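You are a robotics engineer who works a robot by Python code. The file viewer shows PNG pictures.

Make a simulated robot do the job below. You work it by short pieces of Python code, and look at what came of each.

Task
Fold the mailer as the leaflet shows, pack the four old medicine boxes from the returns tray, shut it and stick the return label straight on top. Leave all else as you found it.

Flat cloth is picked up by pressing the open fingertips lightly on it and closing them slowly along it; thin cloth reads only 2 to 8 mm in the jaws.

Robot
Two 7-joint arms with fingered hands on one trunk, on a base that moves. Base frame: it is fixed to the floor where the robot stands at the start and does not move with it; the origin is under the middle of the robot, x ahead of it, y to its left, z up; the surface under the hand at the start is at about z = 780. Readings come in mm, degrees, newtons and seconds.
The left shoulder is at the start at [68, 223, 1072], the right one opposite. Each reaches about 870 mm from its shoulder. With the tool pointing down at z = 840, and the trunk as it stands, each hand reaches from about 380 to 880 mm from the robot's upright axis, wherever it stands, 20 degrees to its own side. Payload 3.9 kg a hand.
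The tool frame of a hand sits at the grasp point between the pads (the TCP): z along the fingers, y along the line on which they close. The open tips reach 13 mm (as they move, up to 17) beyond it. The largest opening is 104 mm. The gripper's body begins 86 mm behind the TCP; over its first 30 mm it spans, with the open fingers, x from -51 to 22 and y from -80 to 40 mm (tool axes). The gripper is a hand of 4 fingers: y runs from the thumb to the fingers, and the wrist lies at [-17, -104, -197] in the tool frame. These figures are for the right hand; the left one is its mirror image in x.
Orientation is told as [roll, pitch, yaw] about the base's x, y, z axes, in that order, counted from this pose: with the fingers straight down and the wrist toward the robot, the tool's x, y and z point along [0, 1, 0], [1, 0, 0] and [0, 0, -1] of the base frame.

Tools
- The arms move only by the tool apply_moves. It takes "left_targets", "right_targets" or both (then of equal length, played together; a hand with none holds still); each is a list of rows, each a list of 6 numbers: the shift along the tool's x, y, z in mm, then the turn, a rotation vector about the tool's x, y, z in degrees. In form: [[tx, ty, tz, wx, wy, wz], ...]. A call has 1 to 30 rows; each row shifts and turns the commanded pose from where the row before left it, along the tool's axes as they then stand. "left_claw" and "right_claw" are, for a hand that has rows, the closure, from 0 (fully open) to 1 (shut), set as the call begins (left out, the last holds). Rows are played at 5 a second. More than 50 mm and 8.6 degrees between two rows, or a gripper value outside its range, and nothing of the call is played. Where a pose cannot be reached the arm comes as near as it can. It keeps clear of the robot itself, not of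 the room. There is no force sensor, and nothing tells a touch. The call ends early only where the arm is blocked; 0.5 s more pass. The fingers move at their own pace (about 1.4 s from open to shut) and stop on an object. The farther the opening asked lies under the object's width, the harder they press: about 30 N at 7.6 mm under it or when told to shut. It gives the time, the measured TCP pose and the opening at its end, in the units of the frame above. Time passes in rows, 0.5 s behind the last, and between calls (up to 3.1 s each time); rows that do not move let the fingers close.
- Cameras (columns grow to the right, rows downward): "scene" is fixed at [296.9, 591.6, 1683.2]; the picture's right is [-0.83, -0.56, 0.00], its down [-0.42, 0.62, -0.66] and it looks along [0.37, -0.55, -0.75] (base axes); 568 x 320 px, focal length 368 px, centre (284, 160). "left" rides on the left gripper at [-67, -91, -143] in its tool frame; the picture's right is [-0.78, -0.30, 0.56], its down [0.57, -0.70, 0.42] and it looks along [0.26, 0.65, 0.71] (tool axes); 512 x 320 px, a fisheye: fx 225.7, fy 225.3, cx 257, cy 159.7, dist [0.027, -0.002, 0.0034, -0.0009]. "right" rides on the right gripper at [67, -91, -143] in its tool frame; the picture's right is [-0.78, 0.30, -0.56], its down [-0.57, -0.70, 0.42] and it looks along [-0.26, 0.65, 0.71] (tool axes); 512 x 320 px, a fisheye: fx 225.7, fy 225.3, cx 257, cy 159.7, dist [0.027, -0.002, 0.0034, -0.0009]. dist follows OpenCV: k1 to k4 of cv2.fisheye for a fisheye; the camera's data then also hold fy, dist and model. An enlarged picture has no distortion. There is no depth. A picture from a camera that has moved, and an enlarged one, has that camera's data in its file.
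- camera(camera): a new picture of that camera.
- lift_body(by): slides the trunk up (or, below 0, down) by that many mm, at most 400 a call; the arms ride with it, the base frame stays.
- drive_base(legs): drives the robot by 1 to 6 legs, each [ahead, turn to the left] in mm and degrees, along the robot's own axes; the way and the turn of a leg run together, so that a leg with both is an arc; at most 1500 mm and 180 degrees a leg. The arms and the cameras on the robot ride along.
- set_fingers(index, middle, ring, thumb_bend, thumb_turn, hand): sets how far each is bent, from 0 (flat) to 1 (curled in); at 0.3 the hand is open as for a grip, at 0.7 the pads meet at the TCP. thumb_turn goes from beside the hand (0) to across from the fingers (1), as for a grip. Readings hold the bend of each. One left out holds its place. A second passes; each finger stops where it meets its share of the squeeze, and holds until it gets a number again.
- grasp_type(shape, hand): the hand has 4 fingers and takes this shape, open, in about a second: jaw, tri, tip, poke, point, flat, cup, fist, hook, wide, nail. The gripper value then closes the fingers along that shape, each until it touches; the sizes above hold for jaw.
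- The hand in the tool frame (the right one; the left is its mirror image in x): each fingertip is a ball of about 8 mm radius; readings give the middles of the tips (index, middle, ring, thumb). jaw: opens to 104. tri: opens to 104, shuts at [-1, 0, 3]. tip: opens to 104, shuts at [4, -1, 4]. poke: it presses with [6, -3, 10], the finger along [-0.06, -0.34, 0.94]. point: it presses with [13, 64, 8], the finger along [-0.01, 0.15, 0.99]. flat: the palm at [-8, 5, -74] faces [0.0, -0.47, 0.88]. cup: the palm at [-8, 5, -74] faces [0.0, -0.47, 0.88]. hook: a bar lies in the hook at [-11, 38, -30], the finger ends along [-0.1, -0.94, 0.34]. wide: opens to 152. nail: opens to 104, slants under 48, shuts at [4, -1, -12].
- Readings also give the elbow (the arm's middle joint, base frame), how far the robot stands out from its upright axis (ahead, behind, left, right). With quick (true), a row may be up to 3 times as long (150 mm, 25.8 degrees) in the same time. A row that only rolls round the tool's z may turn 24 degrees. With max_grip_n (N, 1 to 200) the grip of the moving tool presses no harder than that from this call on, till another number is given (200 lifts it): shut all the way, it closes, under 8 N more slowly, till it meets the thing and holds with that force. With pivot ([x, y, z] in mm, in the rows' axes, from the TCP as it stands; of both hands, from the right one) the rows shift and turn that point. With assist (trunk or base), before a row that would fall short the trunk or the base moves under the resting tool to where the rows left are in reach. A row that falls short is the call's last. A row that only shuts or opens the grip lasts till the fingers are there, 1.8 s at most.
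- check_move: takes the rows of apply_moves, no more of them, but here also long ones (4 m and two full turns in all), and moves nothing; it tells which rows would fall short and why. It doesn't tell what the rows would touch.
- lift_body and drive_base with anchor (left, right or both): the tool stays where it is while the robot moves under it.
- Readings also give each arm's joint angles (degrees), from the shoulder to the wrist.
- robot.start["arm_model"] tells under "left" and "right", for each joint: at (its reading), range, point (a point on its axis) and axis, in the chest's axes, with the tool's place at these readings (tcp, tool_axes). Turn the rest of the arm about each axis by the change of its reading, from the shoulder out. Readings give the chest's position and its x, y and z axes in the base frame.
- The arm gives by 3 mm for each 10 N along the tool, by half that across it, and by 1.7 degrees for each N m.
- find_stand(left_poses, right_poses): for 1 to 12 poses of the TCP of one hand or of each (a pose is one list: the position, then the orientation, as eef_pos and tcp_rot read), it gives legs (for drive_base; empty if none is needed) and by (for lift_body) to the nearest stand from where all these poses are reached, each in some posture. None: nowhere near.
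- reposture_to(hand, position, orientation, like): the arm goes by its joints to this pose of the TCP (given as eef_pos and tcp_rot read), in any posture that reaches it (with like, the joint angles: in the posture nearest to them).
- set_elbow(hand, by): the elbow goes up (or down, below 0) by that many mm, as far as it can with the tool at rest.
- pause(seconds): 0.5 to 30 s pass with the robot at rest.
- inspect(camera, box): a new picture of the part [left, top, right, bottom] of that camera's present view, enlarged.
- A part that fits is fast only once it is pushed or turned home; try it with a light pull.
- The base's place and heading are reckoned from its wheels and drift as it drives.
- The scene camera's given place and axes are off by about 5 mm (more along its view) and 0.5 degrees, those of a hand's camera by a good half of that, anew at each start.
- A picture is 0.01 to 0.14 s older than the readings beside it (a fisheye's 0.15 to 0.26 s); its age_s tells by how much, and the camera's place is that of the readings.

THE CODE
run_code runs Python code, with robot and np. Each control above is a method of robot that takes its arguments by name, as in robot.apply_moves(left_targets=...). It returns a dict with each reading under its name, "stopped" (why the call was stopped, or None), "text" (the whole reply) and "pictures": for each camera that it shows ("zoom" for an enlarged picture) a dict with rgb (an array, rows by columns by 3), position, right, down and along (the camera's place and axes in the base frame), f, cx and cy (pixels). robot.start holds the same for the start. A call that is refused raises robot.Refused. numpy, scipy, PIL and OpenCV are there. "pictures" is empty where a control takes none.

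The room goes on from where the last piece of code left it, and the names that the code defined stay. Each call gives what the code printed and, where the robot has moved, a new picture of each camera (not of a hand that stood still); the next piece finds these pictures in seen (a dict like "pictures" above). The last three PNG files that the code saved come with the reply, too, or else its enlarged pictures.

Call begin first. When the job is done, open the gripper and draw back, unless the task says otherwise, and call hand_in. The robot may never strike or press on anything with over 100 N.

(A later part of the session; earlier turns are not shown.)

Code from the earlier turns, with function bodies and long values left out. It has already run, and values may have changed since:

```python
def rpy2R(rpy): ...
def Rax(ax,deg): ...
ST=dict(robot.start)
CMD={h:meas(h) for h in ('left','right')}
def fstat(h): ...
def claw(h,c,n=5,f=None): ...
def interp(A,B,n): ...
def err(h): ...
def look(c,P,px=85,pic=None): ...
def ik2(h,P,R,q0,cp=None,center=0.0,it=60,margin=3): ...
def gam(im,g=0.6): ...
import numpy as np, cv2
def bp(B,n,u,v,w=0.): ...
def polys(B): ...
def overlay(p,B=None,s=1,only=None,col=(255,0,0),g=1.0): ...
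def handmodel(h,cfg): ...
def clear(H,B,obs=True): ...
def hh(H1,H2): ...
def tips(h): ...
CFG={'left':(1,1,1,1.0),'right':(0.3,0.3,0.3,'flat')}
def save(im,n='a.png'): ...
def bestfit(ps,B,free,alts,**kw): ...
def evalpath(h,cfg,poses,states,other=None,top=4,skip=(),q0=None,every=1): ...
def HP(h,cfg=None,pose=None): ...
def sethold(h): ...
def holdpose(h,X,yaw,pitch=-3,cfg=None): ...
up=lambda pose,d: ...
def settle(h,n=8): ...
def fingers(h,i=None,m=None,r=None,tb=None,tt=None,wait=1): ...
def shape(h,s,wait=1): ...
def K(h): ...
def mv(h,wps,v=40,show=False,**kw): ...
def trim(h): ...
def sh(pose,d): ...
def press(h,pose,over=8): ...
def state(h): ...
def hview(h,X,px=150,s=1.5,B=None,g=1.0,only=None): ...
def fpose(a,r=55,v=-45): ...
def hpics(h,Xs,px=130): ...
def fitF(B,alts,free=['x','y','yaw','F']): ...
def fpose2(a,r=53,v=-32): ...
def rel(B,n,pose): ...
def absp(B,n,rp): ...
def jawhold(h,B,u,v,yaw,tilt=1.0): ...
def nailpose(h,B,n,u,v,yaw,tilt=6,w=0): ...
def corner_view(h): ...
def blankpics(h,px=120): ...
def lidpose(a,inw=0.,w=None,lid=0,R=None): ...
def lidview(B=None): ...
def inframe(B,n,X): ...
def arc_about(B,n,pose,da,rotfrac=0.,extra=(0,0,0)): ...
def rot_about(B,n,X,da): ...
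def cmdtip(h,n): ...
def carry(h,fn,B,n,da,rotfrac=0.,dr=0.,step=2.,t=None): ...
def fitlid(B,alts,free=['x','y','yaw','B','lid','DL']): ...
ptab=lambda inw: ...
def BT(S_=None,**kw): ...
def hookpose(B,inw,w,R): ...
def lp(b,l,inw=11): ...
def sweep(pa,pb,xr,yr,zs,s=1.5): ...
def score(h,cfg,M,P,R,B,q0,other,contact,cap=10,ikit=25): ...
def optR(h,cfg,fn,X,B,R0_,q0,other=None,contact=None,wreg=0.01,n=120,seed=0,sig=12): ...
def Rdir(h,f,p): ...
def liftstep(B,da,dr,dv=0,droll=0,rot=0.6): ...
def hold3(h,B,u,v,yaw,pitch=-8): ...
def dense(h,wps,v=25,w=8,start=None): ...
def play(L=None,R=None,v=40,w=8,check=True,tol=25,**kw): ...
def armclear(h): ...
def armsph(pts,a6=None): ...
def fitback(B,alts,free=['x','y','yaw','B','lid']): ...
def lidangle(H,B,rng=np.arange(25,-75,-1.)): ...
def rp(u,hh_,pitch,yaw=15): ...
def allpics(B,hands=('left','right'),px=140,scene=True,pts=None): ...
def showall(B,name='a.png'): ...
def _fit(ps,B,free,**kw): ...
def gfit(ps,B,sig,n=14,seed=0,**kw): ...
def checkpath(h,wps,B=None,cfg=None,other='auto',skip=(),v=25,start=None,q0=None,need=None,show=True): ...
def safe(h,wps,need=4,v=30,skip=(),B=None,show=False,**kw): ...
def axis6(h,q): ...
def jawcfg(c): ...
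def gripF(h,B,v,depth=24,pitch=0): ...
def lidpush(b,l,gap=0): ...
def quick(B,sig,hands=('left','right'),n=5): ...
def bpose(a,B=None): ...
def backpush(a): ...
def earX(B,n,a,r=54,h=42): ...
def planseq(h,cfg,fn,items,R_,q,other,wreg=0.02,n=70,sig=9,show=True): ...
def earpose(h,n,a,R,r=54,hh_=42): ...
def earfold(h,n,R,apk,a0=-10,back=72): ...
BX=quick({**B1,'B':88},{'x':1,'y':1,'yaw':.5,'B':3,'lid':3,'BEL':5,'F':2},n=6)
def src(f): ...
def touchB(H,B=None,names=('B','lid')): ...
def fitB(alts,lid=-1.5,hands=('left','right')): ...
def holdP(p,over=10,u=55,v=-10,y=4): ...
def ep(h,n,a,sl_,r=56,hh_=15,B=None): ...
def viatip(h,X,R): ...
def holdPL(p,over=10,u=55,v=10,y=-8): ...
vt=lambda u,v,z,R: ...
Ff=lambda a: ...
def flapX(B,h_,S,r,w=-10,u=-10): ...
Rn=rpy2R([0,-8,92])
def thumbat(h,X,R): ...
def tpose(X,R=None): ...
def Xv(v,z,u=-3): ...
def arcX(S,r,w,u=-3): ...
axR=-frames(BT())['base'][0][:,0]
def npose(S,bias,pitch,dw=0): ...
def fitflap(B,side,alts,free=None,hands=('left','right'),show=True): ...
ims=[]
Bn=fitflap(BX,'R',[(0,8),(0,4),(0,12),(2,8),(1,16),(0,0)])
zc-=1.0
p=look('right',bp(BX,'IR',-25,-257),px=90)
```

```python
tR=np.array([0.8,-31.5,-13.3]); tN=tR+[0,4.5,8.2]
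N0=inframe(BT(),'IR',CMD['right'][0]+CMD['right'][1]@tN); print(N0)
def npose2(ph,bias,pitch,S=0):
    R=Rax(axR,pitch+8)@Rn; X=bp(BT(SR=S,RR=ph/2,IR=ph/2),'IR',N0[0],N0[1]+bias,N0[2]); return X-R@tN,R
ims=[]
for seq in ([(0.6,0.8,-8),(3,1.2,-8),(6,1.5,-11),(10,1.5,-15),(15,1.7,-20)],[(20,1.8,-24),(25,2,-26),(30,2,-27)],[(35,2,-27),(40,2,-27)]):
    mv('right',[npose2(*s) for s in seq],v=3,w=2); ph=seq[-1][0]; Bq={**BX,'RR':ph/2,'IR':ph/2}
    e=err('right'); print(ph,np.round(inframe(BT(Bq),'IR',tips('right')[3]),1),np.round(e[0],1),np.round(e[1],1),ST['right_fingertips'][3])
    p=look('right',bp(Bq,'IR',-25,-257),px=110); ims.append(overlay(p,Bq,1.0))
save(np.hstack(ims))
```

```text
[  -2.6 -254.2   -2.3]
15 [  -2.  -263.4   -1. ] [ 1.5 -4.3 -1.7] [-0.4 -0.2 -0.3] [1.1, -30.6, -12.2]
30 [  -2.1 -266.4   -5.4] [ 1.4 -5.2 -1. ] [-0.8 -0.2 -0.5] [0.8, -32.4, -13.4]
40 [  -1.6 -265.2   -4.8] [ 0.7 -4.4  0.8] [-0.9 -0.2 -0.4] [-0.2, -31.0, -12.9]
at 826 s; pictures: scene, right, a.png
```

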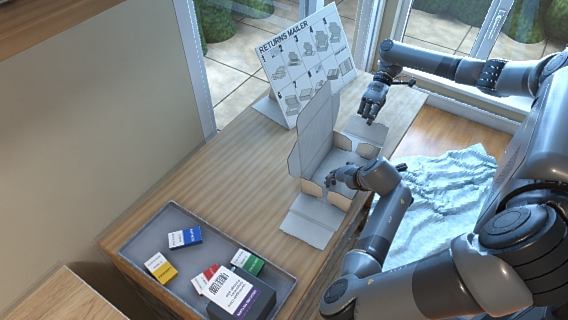

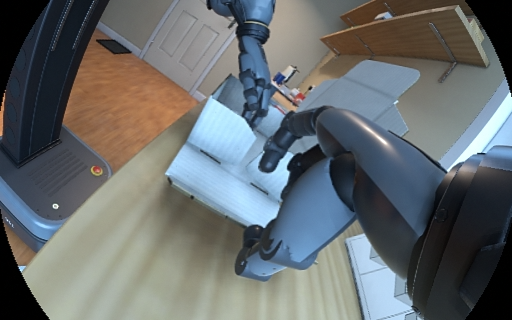

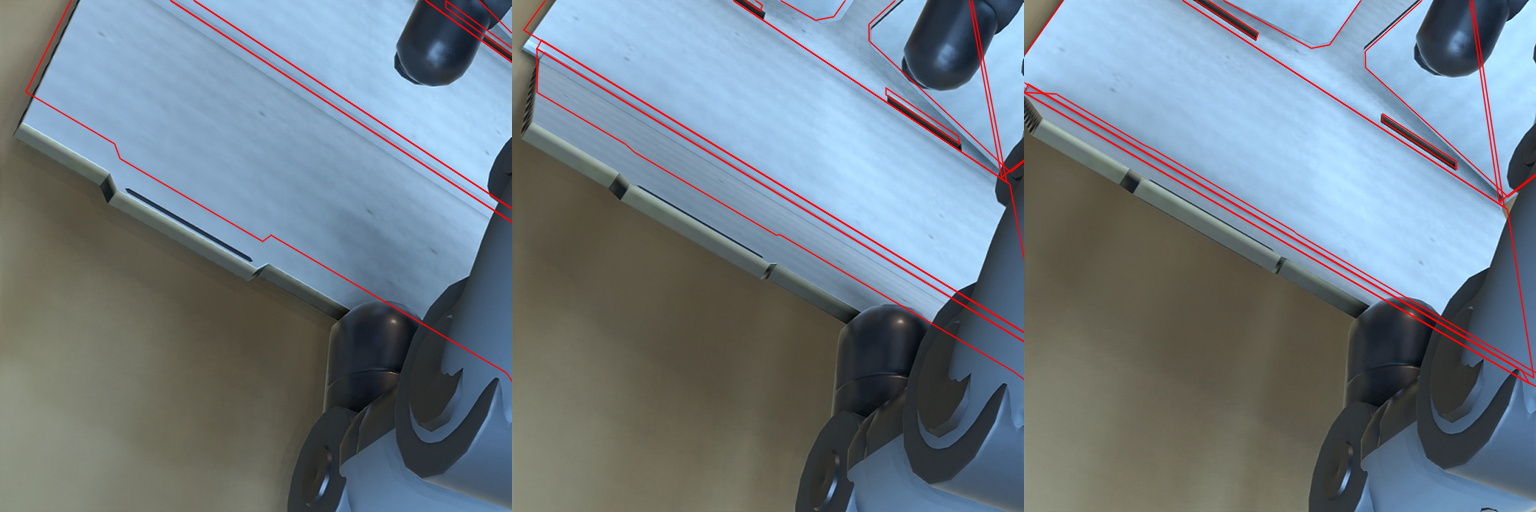

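```python
ims=[]
for seq in ([(45,1.8,-27),(50,1.6,-27),(55,1.5,-27),(60,1.5,-27)],[(65,1.5,-26),(70,1.5,-25),(75,1.5,-24)],[(80,1.5,-23),(85,1.5,-22)]):
    mv('right',[npose2(*s) for s in seq],v=4,w=2); ph=seq[-1][0]; Bq={**BX,'RR':ph/2,'IR':ph/2}
    e=err('right'); print(ph,np.round(inframe(BT(Bq),'IR',tips('right')[3]),1),np.round(e[0],1),np.round(e[1],1),ST['right_fingertips'][3])
    p=look('right',bp(Bq,'IR',-35,-237),px=130); ims.append(overlay(p,Bq,1.0))
Bn=fitflap(BX,'R',[(0,80),(5,75),(10,70),(20,50)]); showall(Bn)
save(np.hstack(ims),'b.png')
```

```text
60 [  -2.6 -264.    -7.9] [ 0.4 -3.5  1.3] [-0.8 -0.2 -0.3] [0.6, -30.9, -12.9]
75 [  -0.6 -258.4   -8. ] [ 1.1  1.1 -1.3] [-0.3 -0.2 -0.4] [-0.5, -32.2, -13.1]
85 [  -2.  -259.1   -8.4] [ 0.6 -0.2 -0.7] [-0.2 -0.  -0.4] [0.4, -30.6, -13.5]
fit {'x': 565.46, 'y': -109.91, 'yaw': 3.97, 'SR': 11.82, 'IR': 32.33} med res 0.70 {'T': 41, 'BER': 86, 'SR': 41, 'IR': 83, 'DR': 28, 'F': 64, 'FEL': 41, 'BEL': 45, 'SL': 17, 'DL': 29, 'FER': 77, 'base': 64, 'IL': 42} bend 67.3
at 831 s; pictures: scene, right, a.png, b.png
```

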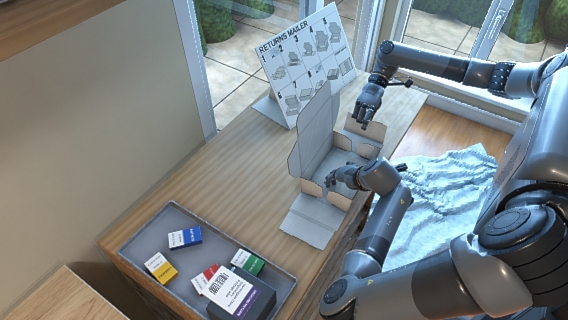

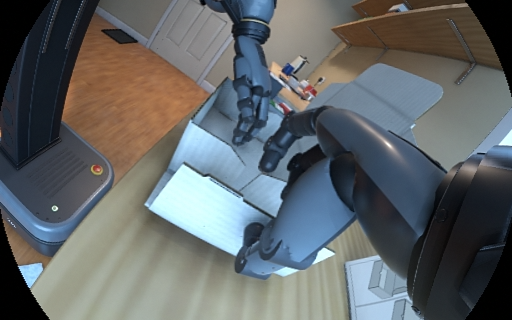

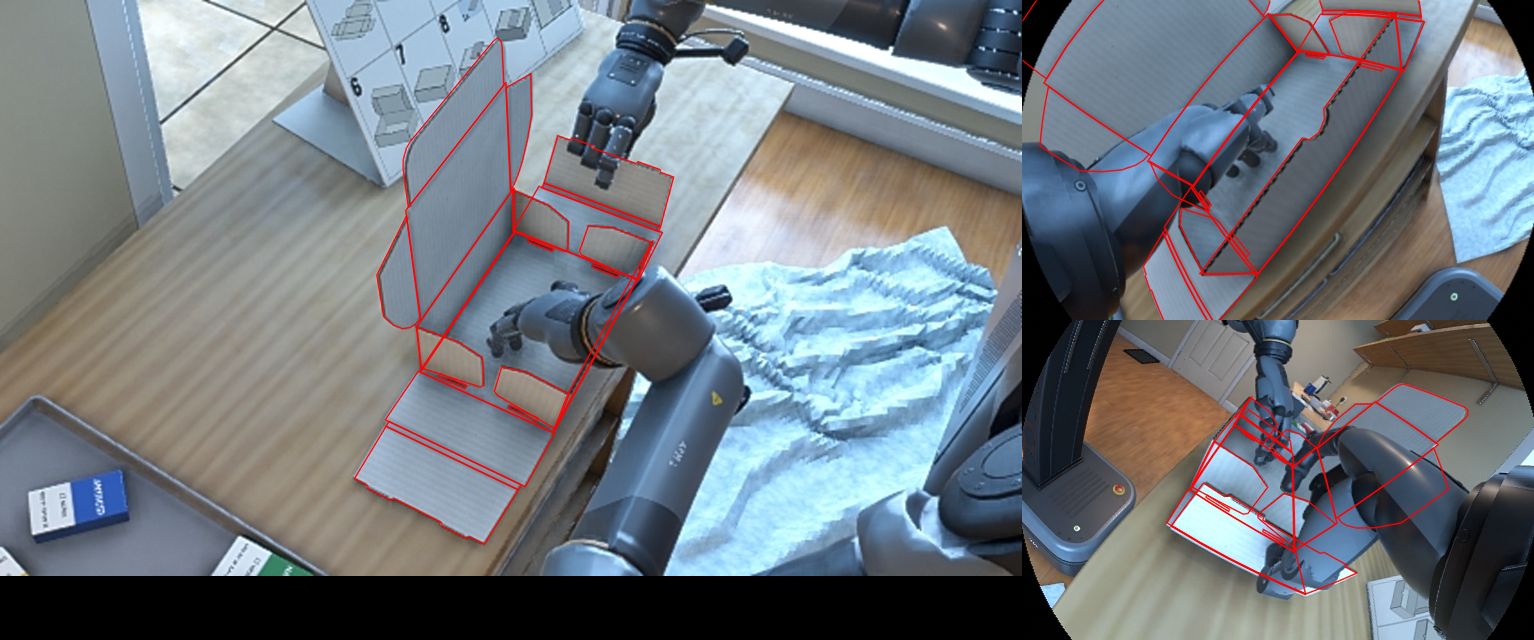

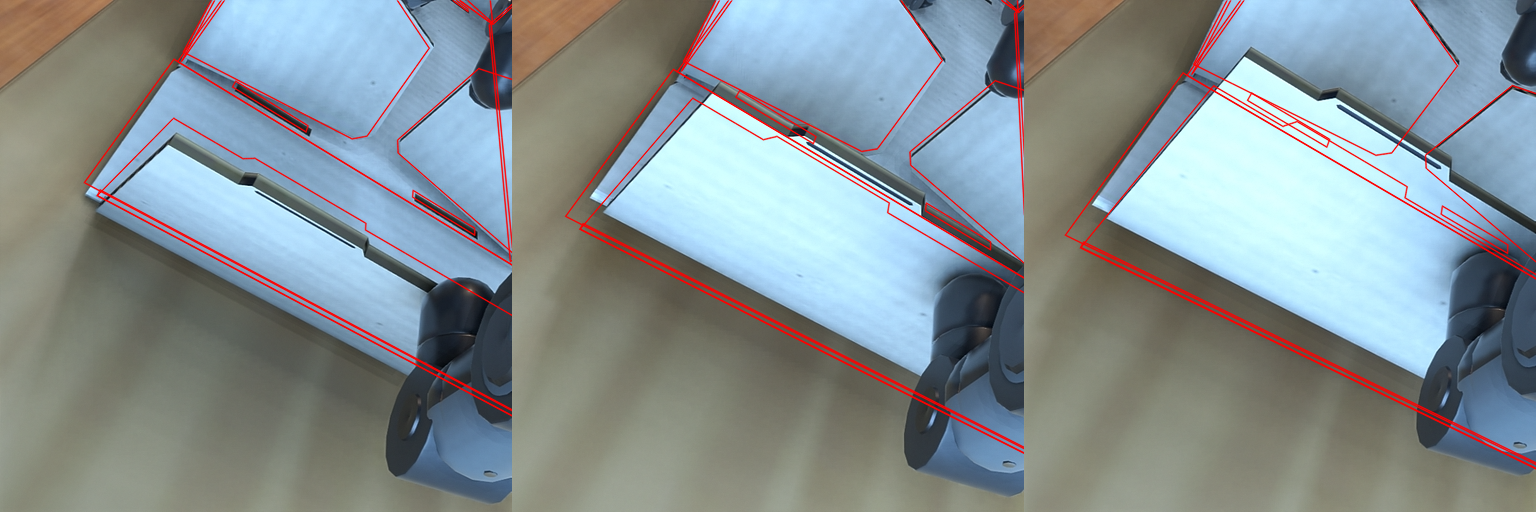

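```python
BX.update({k:Bn[k] for k in('x','y','yaw','SR','RR','IR')})
print(np.round(inframe(BT(),'IR',tips('right')[3]),1), np.round(inframe(BT(),'IR',CMD['right'][0]+CMD['right'][1]@tR),1))
def tflap(S,ph,r,pitch,w=-10.3,u=-3):
    return tpose(bp(BT(SR=S,RR=ph/2,IR=ph/2),'IR',u,-(190.6+r),w),Rax(axR,pitch+8)@Rn)
seq=[(12,67,54,-22),(30,66,54,-22),(45,65,54,-20),(60,65,54,-18),(75,65,54,-15),(90,65,54,-12),(91,90,54,-8),(91,110,54,-3)]
q=np.array(ST['right_joint angles'])
for S,ph,r,pt in seq:
    P=tflap(S,ph,r,pt); H=HP('right',pose=P); q,e,pts,mg=ik2('right',*P,q,center=0.1); H['arm']=armsph(*axis6('right',q))
    c=clear(H,BT(SR=S,RR=ph/2,IR=ph/2)); print(S,ph,'hh',round(hh(H,HP('left'))),np.round(q),round(mg),sorted([(round(d),a) for a,d in c.items()])[:4])
mv('right',[tflap(S,66,54,-22) for S in np.arange(15,46,3)],v=6,show=True)
Bn=fitflap(BX,'R',[(45,65),(38,78),(30,90),(50,55)]); showall(Bn)
print(np.round(inframe(BT(Bn),'IR',tips('right')[3]),1))
```

```text
[  -2.  -245.7   -5.8] [  -2.8 -245.8   -6.3]
12 67 hh 127 [ 15.  43.  -5.  78. 103. -93. -89.] 22 [(0, ('thumb', 'IR')), (10, ('middle', 'IR')), (11, ('ring', 'IR')), (40, ('index', 'FER'))]
30 66 hh 117 [ 13.  44.  -6.  86. 104. -91. -83.] 24 [(0, ('thumb', 'IR')), (11, ('middle', 'IR')), (11, ('ring', 'IR')), (39, ('index', 'IR'))]
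45 65 hh 102 [ 13.  46.  -8.  93. 103. -87. -78.] 28 [(0, ('thumb', 'IR')), (12, ('middle', 'IR')), (13, ('ring', 'IR')), (38, ('index', 'IR'))]
60 65 hh 84 [ 13.  47. -12.  98. 102. -83. -73.] 32 [(0, ('thumb', 'IR')), (14, ('middle', 'IR')), (16, ('ring', 'IR')), (36, ('thumb', 'RR'))]
75 65 hh 63 [ 14.  48. -17. 103.  98. -78. -68.] 37 [(0, ('thumb', 'IR')), (17, ('middle', 'IR')), (19, ('ring', 'IR')), (31, ('thumb', 'RR'))]
90 65 hh 36 [ 17.  48. -24. 105.  94. -73. -64.] 39 [(-1, ('thumb', 'IR')), (20, ('middle', 'IR')), (23, ('ring', 'IR')), (27, ('thumb', 'RR'))]
91 90 hh 11 [ 19.  49. -31. 105.  90. -69. -62.] 39 [(-2, ('thumb', 'IR')), (21, ('thumb', 'RR')), (25, ('middle', 'IR')), (27, ('thumb', 'SR'))]
91 110 hh 0 [ 22.  50. -37. 104.  86. -66. -59.] 40 [(-8, ('thumb', 'IR')), (20, ('thumb', 'RR')), (21, ('thumb', 'BER')), (24, ('thumb', 'FER'))]
right at [ 573.9 -230.   888.7] [  0.6 -21.9  91.4] err [ 1.2  0.3 -0.6] [-0.1  0.1 -0.4] q [ 14.  53. -15.  92. 113. -81. -80.]
fit {'x': 565.47, 'y': -108.5, 'yaw': 4.0, 'SR': 43.63, 'IR': 34.16} med res 0.60 {'T': 35, 'BER': 57, 'SR': 44, 'IR': 84, 'DR': 24, 'F': 60, 'FEL': 35, 'BEL': 39, 'SL': 15, 'DL': 29, 'FER': 51, 'base': 57, 'IL': 42} bend 66.7
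[  -1.  -244.5   -9.7]
at 835 s; pictures: scene, right, a.png
```

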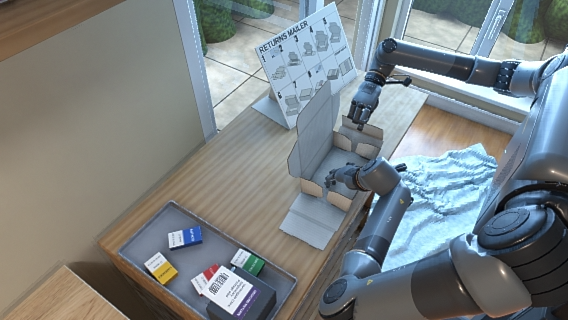

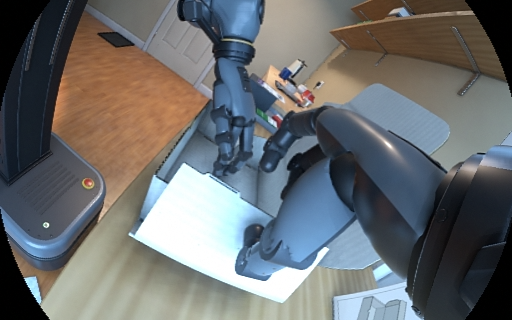

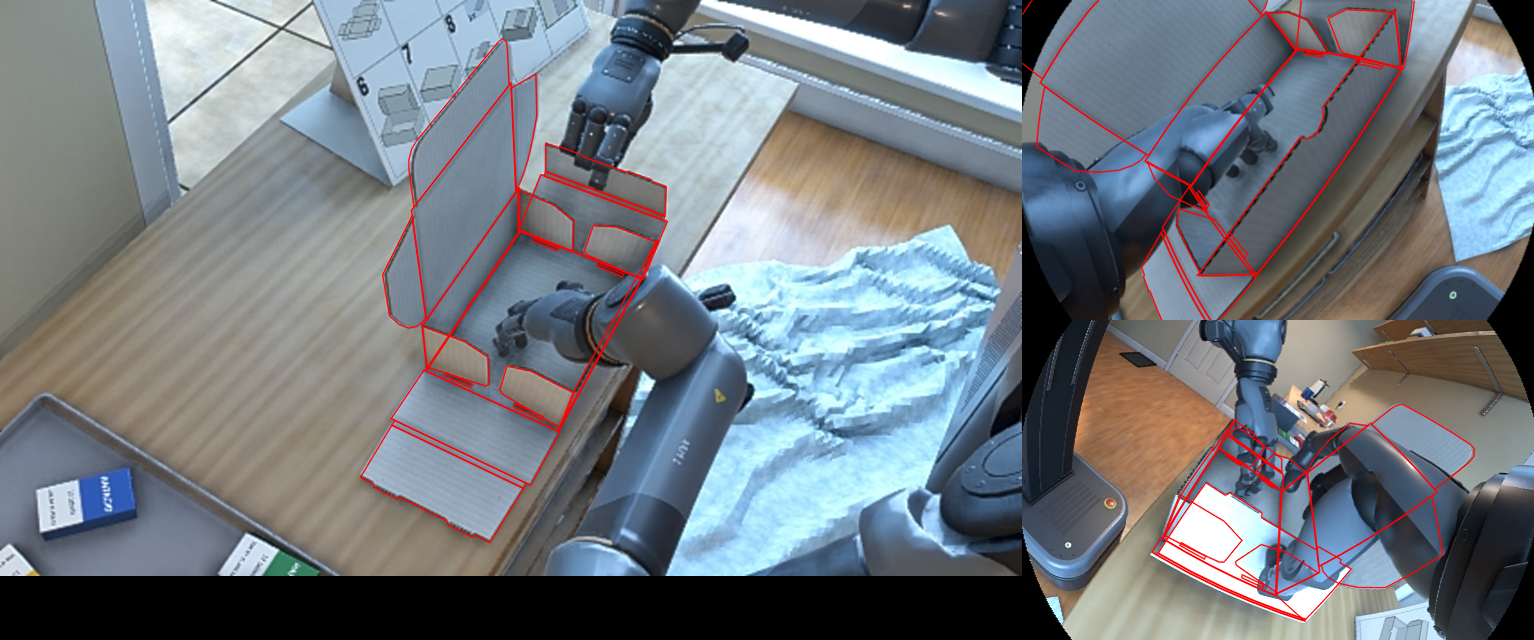

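```python
BX.update({k:Bn[k] for k in('x','y','yaw','SR','RR','IR')})
mv('right',[tflap(S,66,53,np.interp(S,[45,90],[-21,-13])) for S in np.arange(48,91,3)],v=6,show=True)
Bn=fitflap(BX,'R',[(90,66),(84,76),(78,88),(70,100)]); showall(Bn)
print(np.round(inframe(BT(Bn),'IR',tips('right')[3]),1))
```

```text
right at [ 569.7 -142.   879.9] [  0.4 -12.9  91.9] err [2.9 0.3 0.3] [-0.1  0.2 -0. ] q [ 18.  50. -26. 105.  97. -71. -64.]
fit {'x': 565.3, 'y': -109.25, 'yaw': 3.83, 'SR': 88.1, 'IR': 24.15} med res 0.64 {'T': 37, 'IR': 94, 'DR': 23, 'F': 54, 'FEL': 26, 'BEL': 34, 'SL': 13, 'DL': 29, 'FER': 13, 'BER': 35, 'SR': 12, 'base': 48, 'IL': 43} bend 68.2
[   1.6 -245.4  -10.1]
at 841 s; pictures: scene, right, a.png
```

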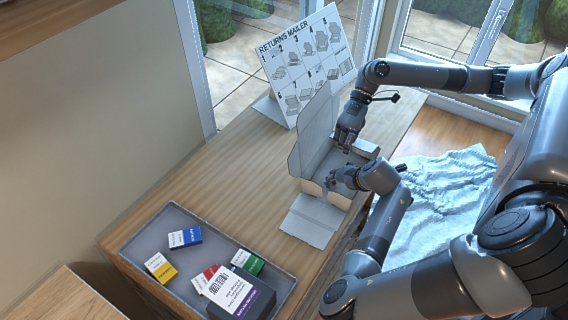

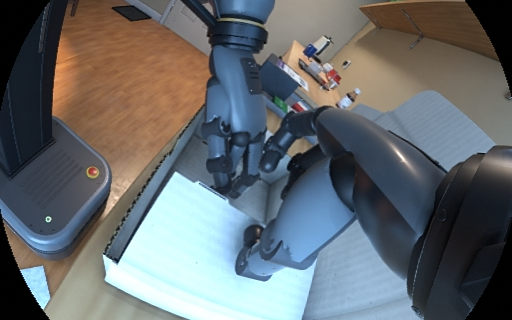

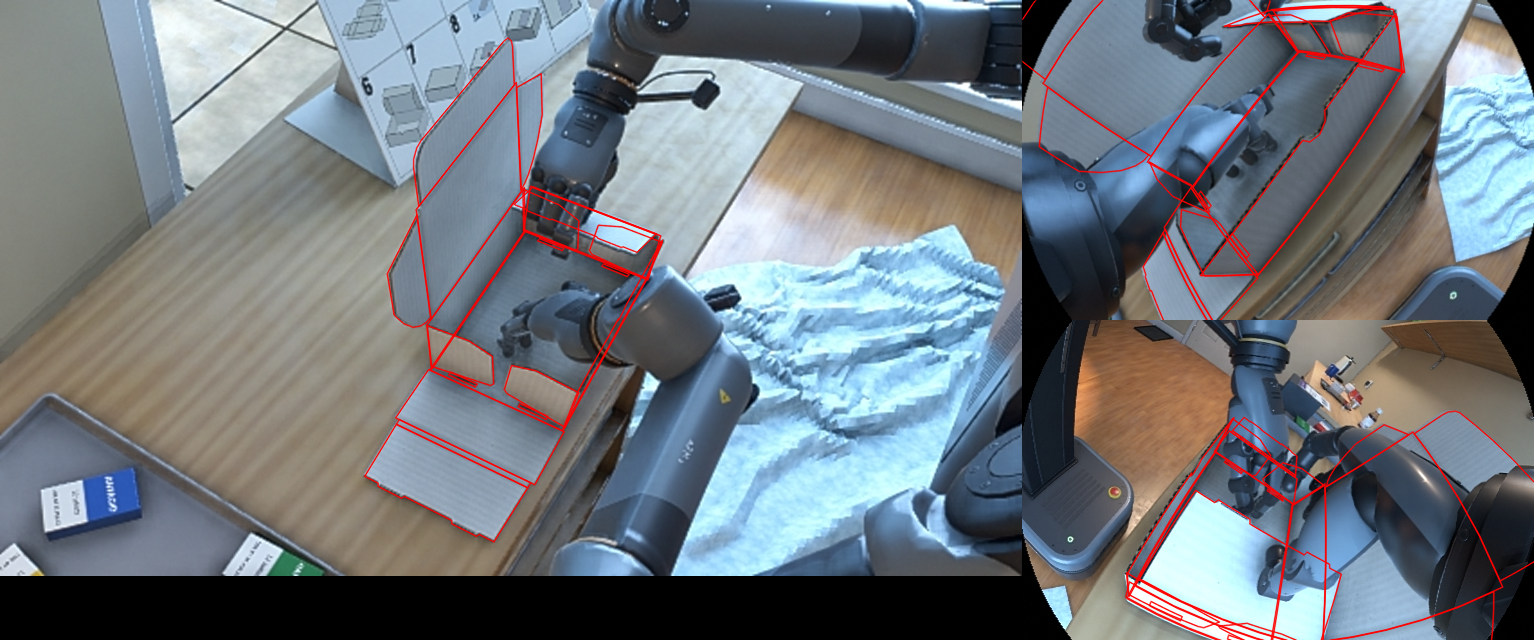

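```python
pz=look('right',bp(Bn,'RR',-71,-187),px=60); z1=overlay(pz,Bn,1.0)
w=[tflap(S,ph,54,-14) for S,ph in [(84,60),(78,54),(72,48),(66,42),(60,36),(54,30),(48,24),(44,18)]]
mv('right',w,v=10); c=CMD['right']
Bn=fitflap(BX,'R',[(55,30),(60,35),(50,25),(55,40),(62,25)])
H=HP('right'); print(sorted([(round(d),a) for a,d in clear(H,BT(Bn)).items()])[:4])
mv('right',[sh(c,[0,0,30]),sh(c,[0,-10,60])],v=20)
Bn=fitflap(Bn,'R',[(Bn['SR'],Bn['RR']+Bn['IR']),(55,30),(60,35)]); showall(Bn); save(z1,'b.png')
```

```text
fit {'x': 564.08, 'y': -108.82, 'yaw': 3.48, 'SR': 54.12, 'IR': 11.05} med res 0.69 {'T': 50, 'BER': 59, 'SR': 32, 'IR': 53, 'DR': 31, 'F': 60, 'FEL': 31, 'BEL': 42, 'SL': 15, 'DL': 31, 'FER': 24, 'base': 53, 'IL': 42} bend 26.1
[(-9, ('middle', 'IR')), (-7, ('ring', 'IR')), (15, ('index', 'IR')), (29, ('thumb', 'IR'))]
fit {'x': 565.26, 'y': -108.27, 'yaw': 3.88, 'SR': 48.69, 'IR': 21.58} med res 0.56 {'T': 40, 'BER': 81, 'SR': 45, 'IR': 104, 'DR': 26, 'F': 77, 'FEL': 35, 'BEL': 51, 'SL': 16, 'DL': 29, 'FER': 51, 'base': 63, 'IL': 47} bend 36.6
at 846 s; pictures: scene, right, a.png, b.png
```

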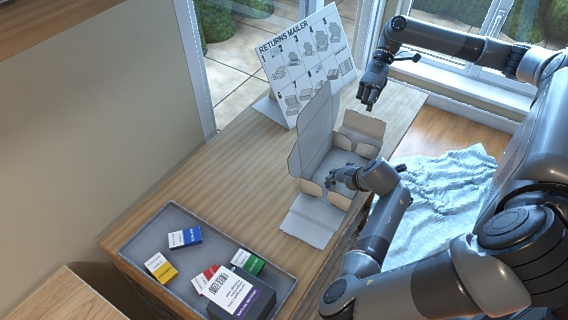

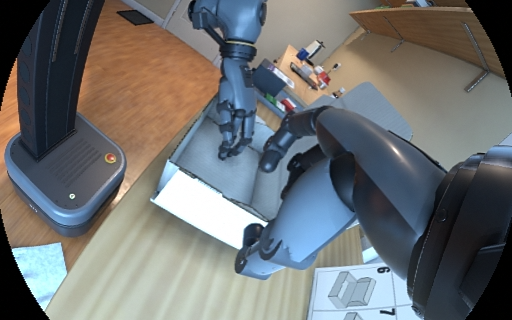

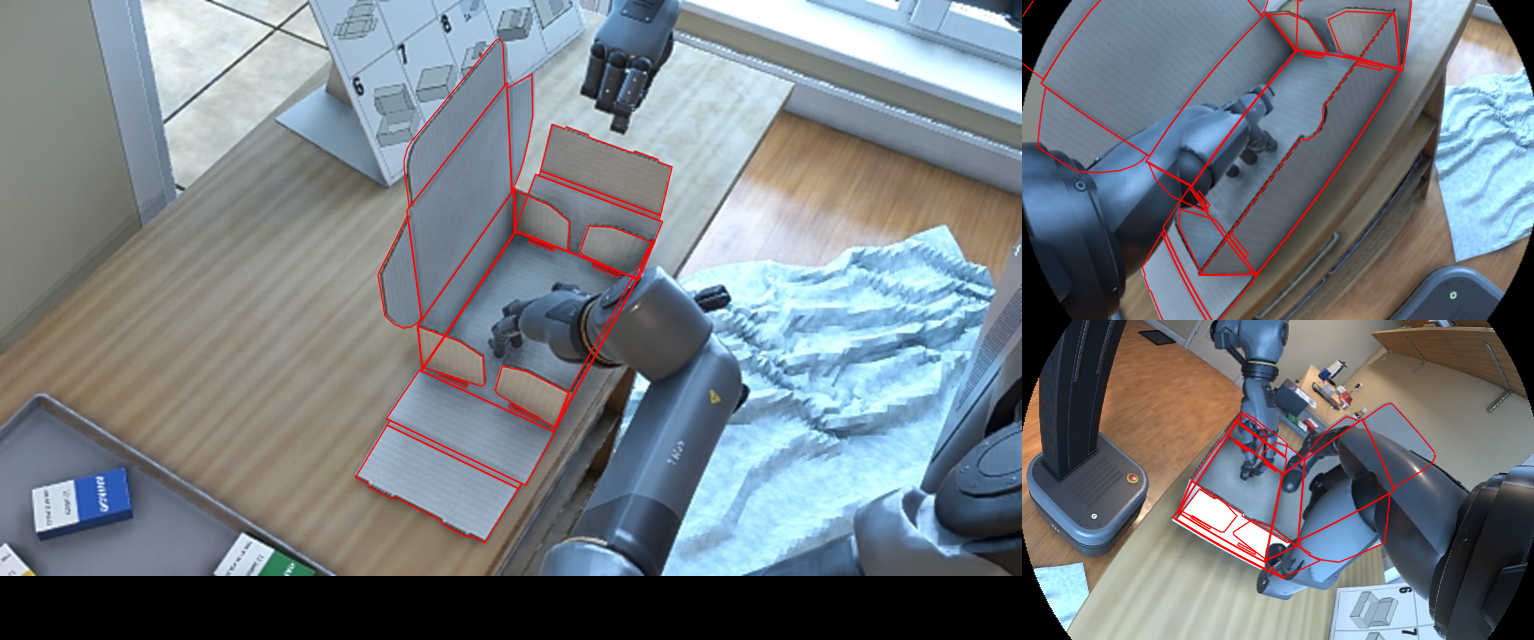

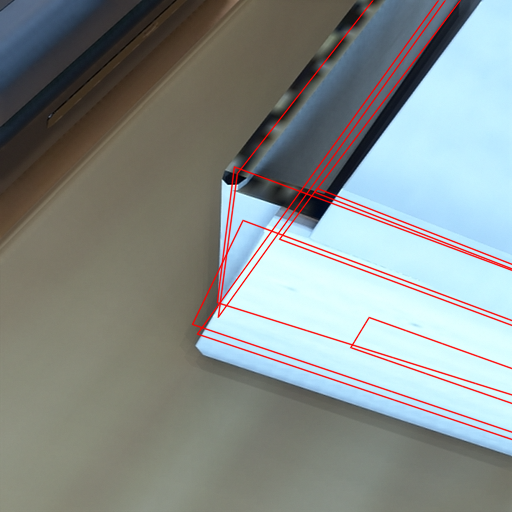

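```python
BX.update({k:Bn[k] for k in('x','y','yaw','SR','RR','IR')})
c=CMD['right']; mv('right',[sh(c,[0,-30,15])],v=20)
shape('right','jaw'); claw('right',0.3,n=6,f=8); settle('right'); CFG['right']=jawcfg(0.3); fstat('right')
print([np.round(handmodel('right',jawcfg(c))[f][-1],1) for c in (0.3,) for f in ('index','middle','ring','thumb')])
def jawtips(h,c):
    M=handmodel(h,jawcfg(c)); return M['middle'][-1,:3],M['thumb'][-1,:3]
cs=np.linspace(0,1,21); ds=np.array([np.linalg.norm((lambda a,b:(a-b)[1:])(*jawtips('right',c))) for c in cs]); print(np.round(ds))
def rollpose(h,S,ph,rf,ht=None,c=None,pitch=None,u=-8,B=None,wf=-10,wt=-10.3):
    B=B or BX; sg=-1 if h=='right' else 1; s_,r_,i_=('SR','RR','IR') if h=='right' else ('SL','RL','IL')
    Bq=BT(B,**{s_:S,r_:ph/2,i_:ph/2}); Xf=bp(Bq,i_,u,sg*(190.6+rf),wf)
    if ht is not None:
        Xt=bp(Bq,s_,u,sg*(115.5+ht),wt); d=Xf-Xt; c=float(np.interp(-np.linalg.norm(d),-ds,cs))
        f_,t_=jawtips(h,c); off=np.degrees(np.arctan2(f_[2]-t_[2],f_[1]-t_[1]))
        pitch=-np.degrees(np.arctan2(d[2],np.hypot(d[0],d[1])))-off
    R=rpy2R([0,pitch,B['yaw']-sg*90]); f_,t_=jawtips(h,c); f_=f_*[0,1,1]
    return (Xf-R@f_,R),c,pitch,Bq
q=np.array(ST['right_joint angles'])
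for a in [dict(S=49,ph=37,rf=54,c=.3,pitch=-25,wf=-22),dict(S=49,ph=37,rf=54,c=.3,pitch=-25),dict(S=70,ph=52,rf=52,c=.3,pitch=-25),dict(S=90,ph=66,rf=50,c=.3,pitch=-25),dict(S=91,ph=85,rf=50,c=.3,pitch=-25),dict(S=91,ph=90,rf=50,ht=54),dict(S=91,ph=110,rf=50,ht=50),dict(S=91,ph=135,rf=50,ht=42),dict(S=91,ph=160,rf=48,ht=30),dict(S=90,ph=180,rf=46,ht=24)]:
    P,c,pt,Bq=rollpose('right',**a); H=HP('right',jawcfg(c),P); q,e,pts,mg=ik2('right',*P,q,center=0.1); H['arm']=armsph(*axis6('right',q))
    cl=clear(H,Bq); print(a['S'],a['ph'],'c %.2f pitch %.0f'%(c,pt),'hh',round(hh(H,HP('left'))),np.round(q),round(mg),sorted([(round(d),a) for a,d in cl.items()])[:5])
```

```text
right w 73.1 bend [0.42, 0.42, 0.42, 0.42, 0.99] tips [[10.8, 44.1, 4.2], [-11.2, 44.0, 4.2], [-33.5, 44.4, 0.1], [0.4, -45.0, 2.7]]
[array([10.9, 44. ,  3.7,  8. ]), array([-11. ,  44.6,   4. ,   8. ]), array([-32.9,  44.4,   0.3,   8. ]), array([  0. , -44.6,   2.3,   8.5])]
[120. 115. 110. 105. 100.  94.  89.  84.  79.  74.  68.  63.  58.  53.  48.  43.  37.  32.  27.  22.  17.]
49 37 c 0.30 pitch -25 hh 176 [  18.   46.   -1.   69.  107. -102.  -94.] 13 [(11, ('middle', 'IR')), (13, ('index', 'IR')), (13, ('ring', 'IR')), (50, ('index', 'RR')), (50, ('middle', 'RR'))]
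49 37 c 0.30 pitch -25 hh 165 [  17.   46.   -1.   72.  107. -101.  -92.] 14 [(-1, ('middle', 'IR')), (1, ('index', 'IR')), (1, ('ring', 'IR')), (47, ('index', 'RR')), (47, ('middle', 'RR'))]
70 52 c 0.30 pitch -25 hh 117 [ 13.  45.  -3.  84. 107. -95. -85.] 20 [(0, ('middle', 'IR')), (1, ('index', 'IR')), (3, ('ring', 'IR')), (44, ('index', 'RR')), (45, ('middle', 'RR'))]
90 66 c 0.30 pitch -25 hh 67 [ 12.  41.  -7.  89. 104. -89. -83.] 26 [(0, ('index', 'IR')), (0, ('middle', 'IR')), (4, ('ring', 'IR')), (27, ('thumb', 'RR')), (27, ('thumb', 'SR'))]
91 85 c 0.30 pitch -25 hh 50 [ 12.  40.  -8.  88. 103. -88. -84.] 27 [(0, ('index', 'IR')), (0, ('middle', 'IR')), (3, ('ring', 'IR')), (18, ('thumb', 'SR')), (21, ('thumb', 'FER'))]
91 90 c 0.49 pitch -24 hh 46 [ 12.  40. -10.  90. 102. -86. -82.] 29 [(0, ('index', 'IR')), (0, ('middle', 'IR')), (0, ('thumb', 'SR')), (2, ('thumb', 'FER')), (3, ('ring', 'IR'))]
91 110 c 0.52 pitch -12 hh 39 [ 14.  48. -20.  97.  96. -78. -76.] 37 [(0, ('index', 'IR')), (0, ('middle', 'IR')), (0, ('thumb', 'SR')), (2, ('thumb', 'FER')), (3, ('ring', 'IR'))]
91 135 c 0.61 pitch -0 hh 36 [ 19.  54. -32. 101.  90. -71. -68.] 43 [(0, ('index', 'IR')), (0, ('middle', 'IR')), (0, ('thumb', 'SR')), (2, ('thumb', 'FER')), (3, ('ring', 'IR'))]
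91 160 c 0.77 pitch 2 hh 42 [ 20.  55. -35. 100.  88. -69. -68.] 44 [(0, ('index', 'IR')), (0, ('middle', 'IR')), (0, ('thumb', 'SR')), (1, ('ring', 'IR')), (3, ('thumb', 'FER'))]
90 180 c 0.93 pitch -0 hh 55 [ 18.  54. -32.  98.  90. -71. -71.] 44 [(-2, ('middle', 'BER')), (-2, ('ring', 'BER')), (0, ('index', 'IR')), (0, ('middle', 'IR')), (0, ('ring', 'IR'))]
at 854 s; pictures: scene, right
```

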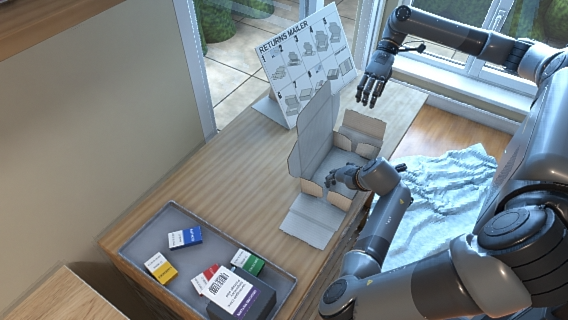

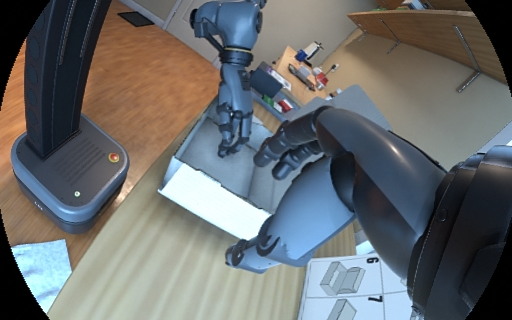

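```python
RP_=lambda **a: rollpose('right',**a)[0]
p0=RP_(S=49,ph=37,rf=54,c=.3,pitch=-20,wf=-24)
safe('right',[up(p0,45),p0],need=5,v=20,show=True); trim('right')
w=[RP_(S=S,ph=ph,rf=rf,c=.3,pitch=pt) for S,ph,rf,pt in [(49,37,54,-20),(54,41,54,-20),(60,45,53,-21),(66,49,53,-22),(72,53,52,-23),(78,57,52,-24),(84,62,51,-25),(89,66,50,-25),(90,74,50,-25),(90,82,50,-25)]]
mv('right',w,v=7,show=True); fstat('right')
Bn=fitflap(BX,'R',[(90,82),(84,92),(78,100),(88,70)]); showall(Bn)
print(np.round([inframe(BT(Bn),'IR',t) for t in tips('right')[:3]],1),np.round(inframe(BT(Bn),'SR',tips('right')[3]),1))
```

```text
right path: ik 0.0 margin 16 j2 58 hh 178 | middle/IR 10@5 index/IR 12@4 ring/IR 13@4 middle/RR 51@5 index/RR 51@5 of 5
right at [ 572.7 -338.6  879.5] [  0.1 -20.   93.7] err [-0.3  2.7 -0.3] [-0.   0.1 -0.1] q [ 18.  56. -12.  75. 114. -93. -93.]
right at [ 565.2 -216.2  855.1] [ -0.1 -24.9  93.8] err [ 0.8 -2.4 -0.4] [-0.1 -0.1 -0.1] q [ 14.  49. -16.  88. 112. -81. -86.]
right w 71.8 bend [0.42, 0.42, 0.42, 0.42, 0.99] tips [[10.8, 44.1, 4.2], [-10.7, 45.6, 3.9], [-33.5, 44.4, 0.1], [0.4, -45.0, 2.7]]
fit {'x': 563.99, 'y': -108.96, 'yaw': 3.51, 'SR': 91.9, 'IR': 34.96} med res 0.68 {'T': 46, 'BER': 41, 'SR': 13, 'IR': 88, 'DR': 29, 'F': 64, 'FEL': 25, 'BEL': 27, 'SL': 13, 'DL': 29, 'FER': 9, 'base': 56, 'IL': 42} bend 76.0
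[[ -16.4 -236.4   -6.7]
 [   5.1 -237.8   -7.3]
 [  27.9 -235.9  -10.8]] [  -5.6 -166.8  -34. ]
at 862 s; pictures: scene, right, a.png
```

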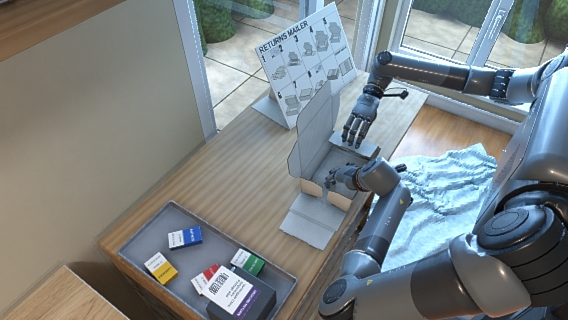

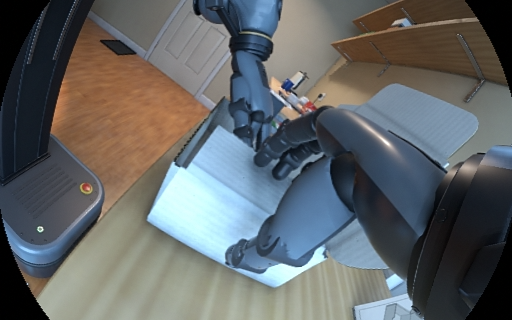

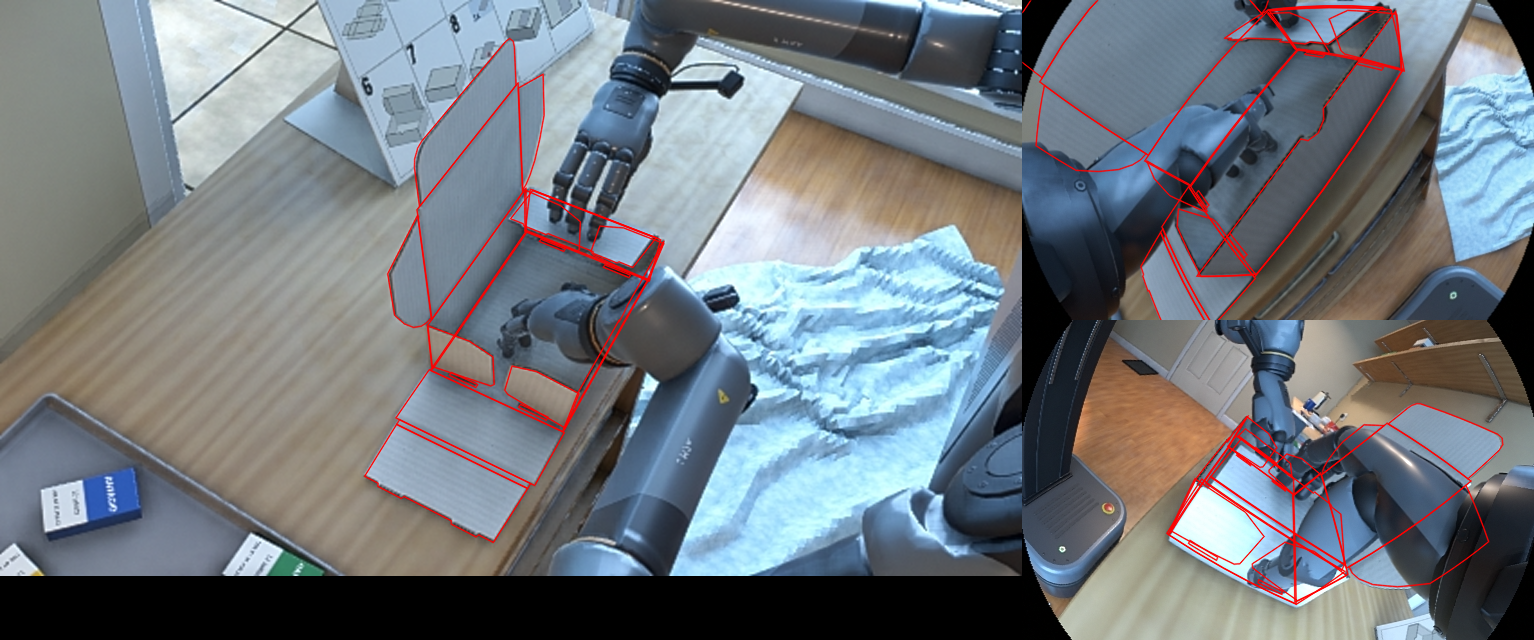

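```python
def rollstep(h,prev,a,n=3,f=None,**kw):
    P,c,pt,Bq=rollpose(h,**a,**kw)
    W=interp(CMD[h],P,n)
    k={h+'_claw':c}
    if f: k['max_grip_n']=f
    play(**{K(h):W},v=8,w=4,show=False,**k); CFG[h]=jawcfg(c)
    e=err(h); print(a,'c %.2f pitch %.0f'%(c,pt),'w',ST[h+'_gripper_width'],np.round(e[0],1),np.round(e[1],1))
for a in [dict(S=90,ph=86,rf=50,ht=54,wt=-20),dict(S=90,ph=95,rf=50,ht=53,wt=-12),dict(S=90,ph=108,rf=50,ht=50,wt=-11),dict(S=90,ph=122,rf=50,ht=46,wt=-10.5),dict(S=90,ph=135,rf=50,ht=42,wt=-10.3)]:
    rollstep('right',None,a)
fstat('right')
Bn=fitflap(BX,'R',[(90,135),(85,142),(80,150),(90,125)]); showall(Bn)
print(np.round([inframe(BT(Bn),'IR',t) for t in tips('right')[:3]],1),np.round(inframe(BT(Bn),'SR',tips('right')[3]),1))
```

```text
{'S': 90, 'ph': 86, 'rf': 50, 'ht': 54, 'wt': -20} c 0.40 pitch -25 w 64.2 [ 0.3 -1.9  1.8] [ 0.3 -0.2 -0.1]
{'S': 90, 'ph': 95, 'rf': 50, 'ht': 53, 'wt': -12} c 0.48 pitch -21 w 54.3 [ 0.3 -1.6  0.3] [ 0.2 -0.4 -0.2]
{'S': 90, 'ph': 108, 'rf': 50, 'ht': 50, 'wt': -11} c 0.51 pitch -14 w 51.6 [-0.3 -0.   0.5] [ 0.4 -0.4 -0.1]
{'S': 90, 'ph': 122, 'rf': 50, 'ht': 46, 'wt': -10.5} c 0.56 pitch -7 w 42.0 [ 1.2 -1.2  1.4] [ 0.1 -0.2 -0.1]
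{'S': 90, 'ph': 135, 'rf': 50, 'ht': 42, 'wt': -10.3} c 0.61 pitch -1 w 37.9 [ 0.4 -2.4  2.1] [-0.  -0.  -0.1]
right w 37.9 bend [0.56, 0.56, 0.58, 0.55, 1.0] tips [[8.2, 26.3, 3.8], [-11.3, 26.3, 3.3], [-30.8, 22.6, -0.4], [-0.3, -27.7, 2.2]]
fit {'x': 563.79, 'y': -108.8, 'yaw': 3.4, 'SR': 88.15, 'IR': 67.83} med res 0.51 {'T': 21, 'BER': 1, 'SR': 22, 'DR': 29, 'F': 66, 'FEL': 31, 'BEL': 30, 'SL': 14, 'DL': 22, 'FER': 8, 'IR': 80, 'base': 26, 'IL': 42} bend 142.8
[[ -13.8 -235.9  -15.5]
 [   5.7 -235.6  -15.9]
 [  25.2 -230.5  -15.3]] [  -4.9 -160.7   -9.9]
at 868 s; pictures: scene, right, a.png
```

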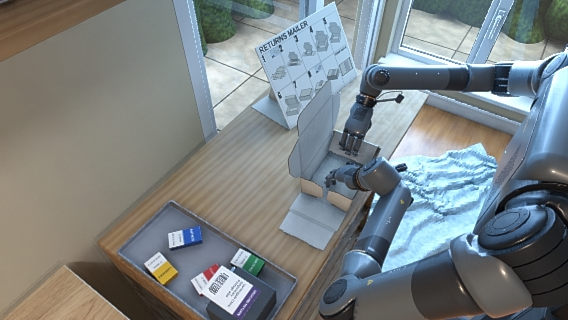

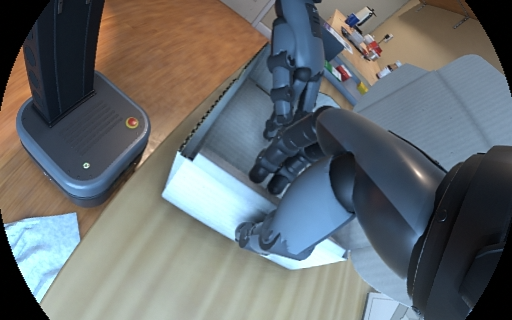

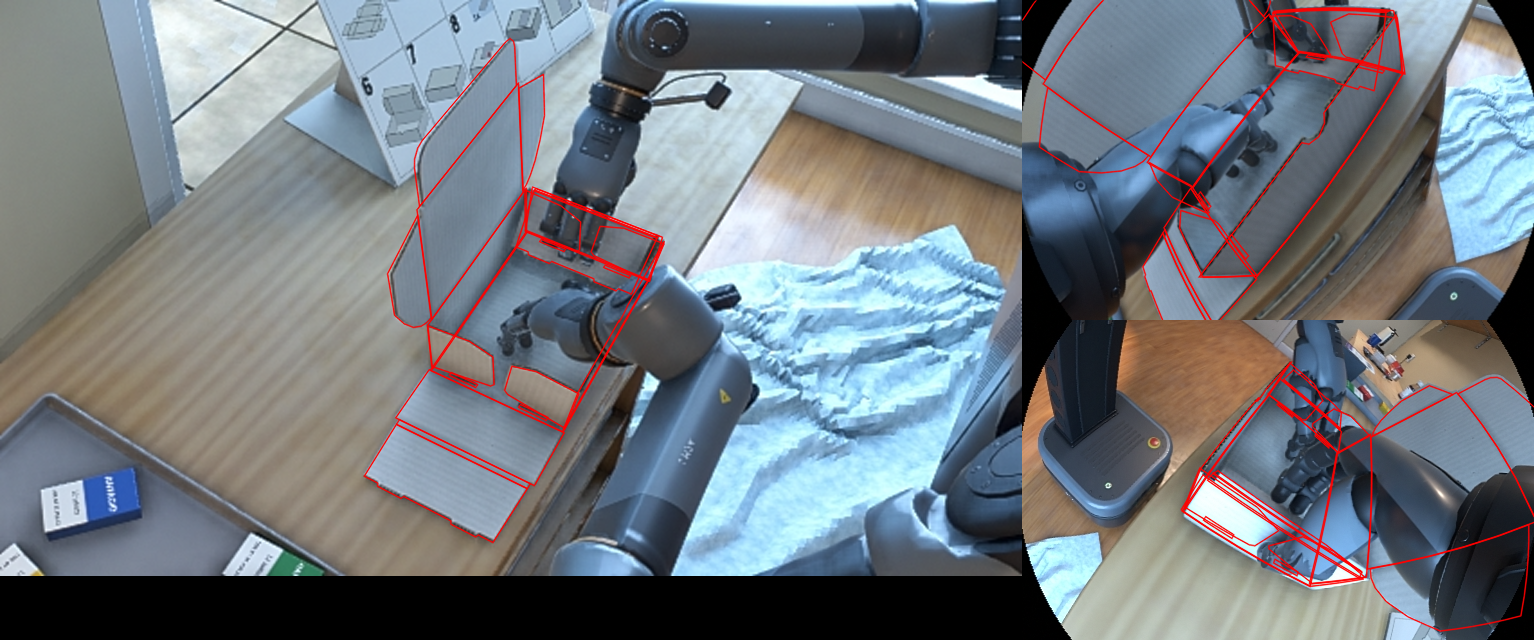

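```python
z0=look('left',bp(BX,'base',-20,-90,25),px=130)['rgb']
for a in [dict(S=90,ph=148,rf=49,ht=35,wt=-10.3),dict(S=90,ph=160,rf=48,ht=30,wt=-10.3),dict(S=90,ph=170,rf=47,ht=27,wt=-10.3)]:
    rollstep('right',None,a)
fstat('right')
z1=look('left',bp(BX,'base',-20,-100,25),px=130)['rgb']; z2=look('scene',bp(BX,'base',0,-105,30),px=90)['rgb']; z3=look('right',bp(BX,'base',-60,-112,60),px=90)['rgb']
save(np.hstack([gam(z0),gam(z1),z3])); save(gam(z2),'b.png')
```

```text
{'S': 90, 'ph': 148, 'rf': 49, 'ht': 35, 'wt': -10.3} c 0.69 pitch -0 w 30.8 [ 0.7 -2.1  0.9] [-0.3 -0.1 -0.1]
{'S': 90, 'ph': 160, 'rf': 48, 'ht': 30, 'wt': -10.3} c 0.77 pitch 1 w 25.3 [ 0.6 -2.6  2. ] [-0.  -0.1  0. ]
{'S': 90, 'ph': 170, 'rf': 47, 'ht': 27, 'wt': -10.3} c 0.85 pitch 2 w 18.6 [ 1.5 -1.1  2.2] [ 0.1 -0.3 -0.2]
right w 18.6 bend [0.66, 0.65, 0.62, 0.63, 1.0] tips [[8.4, 14.1, 3.4], [-11.1, 14.6, 3.8], [-30.5, 19.1, 0.5], [-0.5, -14.5, 1.9]]
at 872 s; pictures: scene, right, a.png, b.png
```

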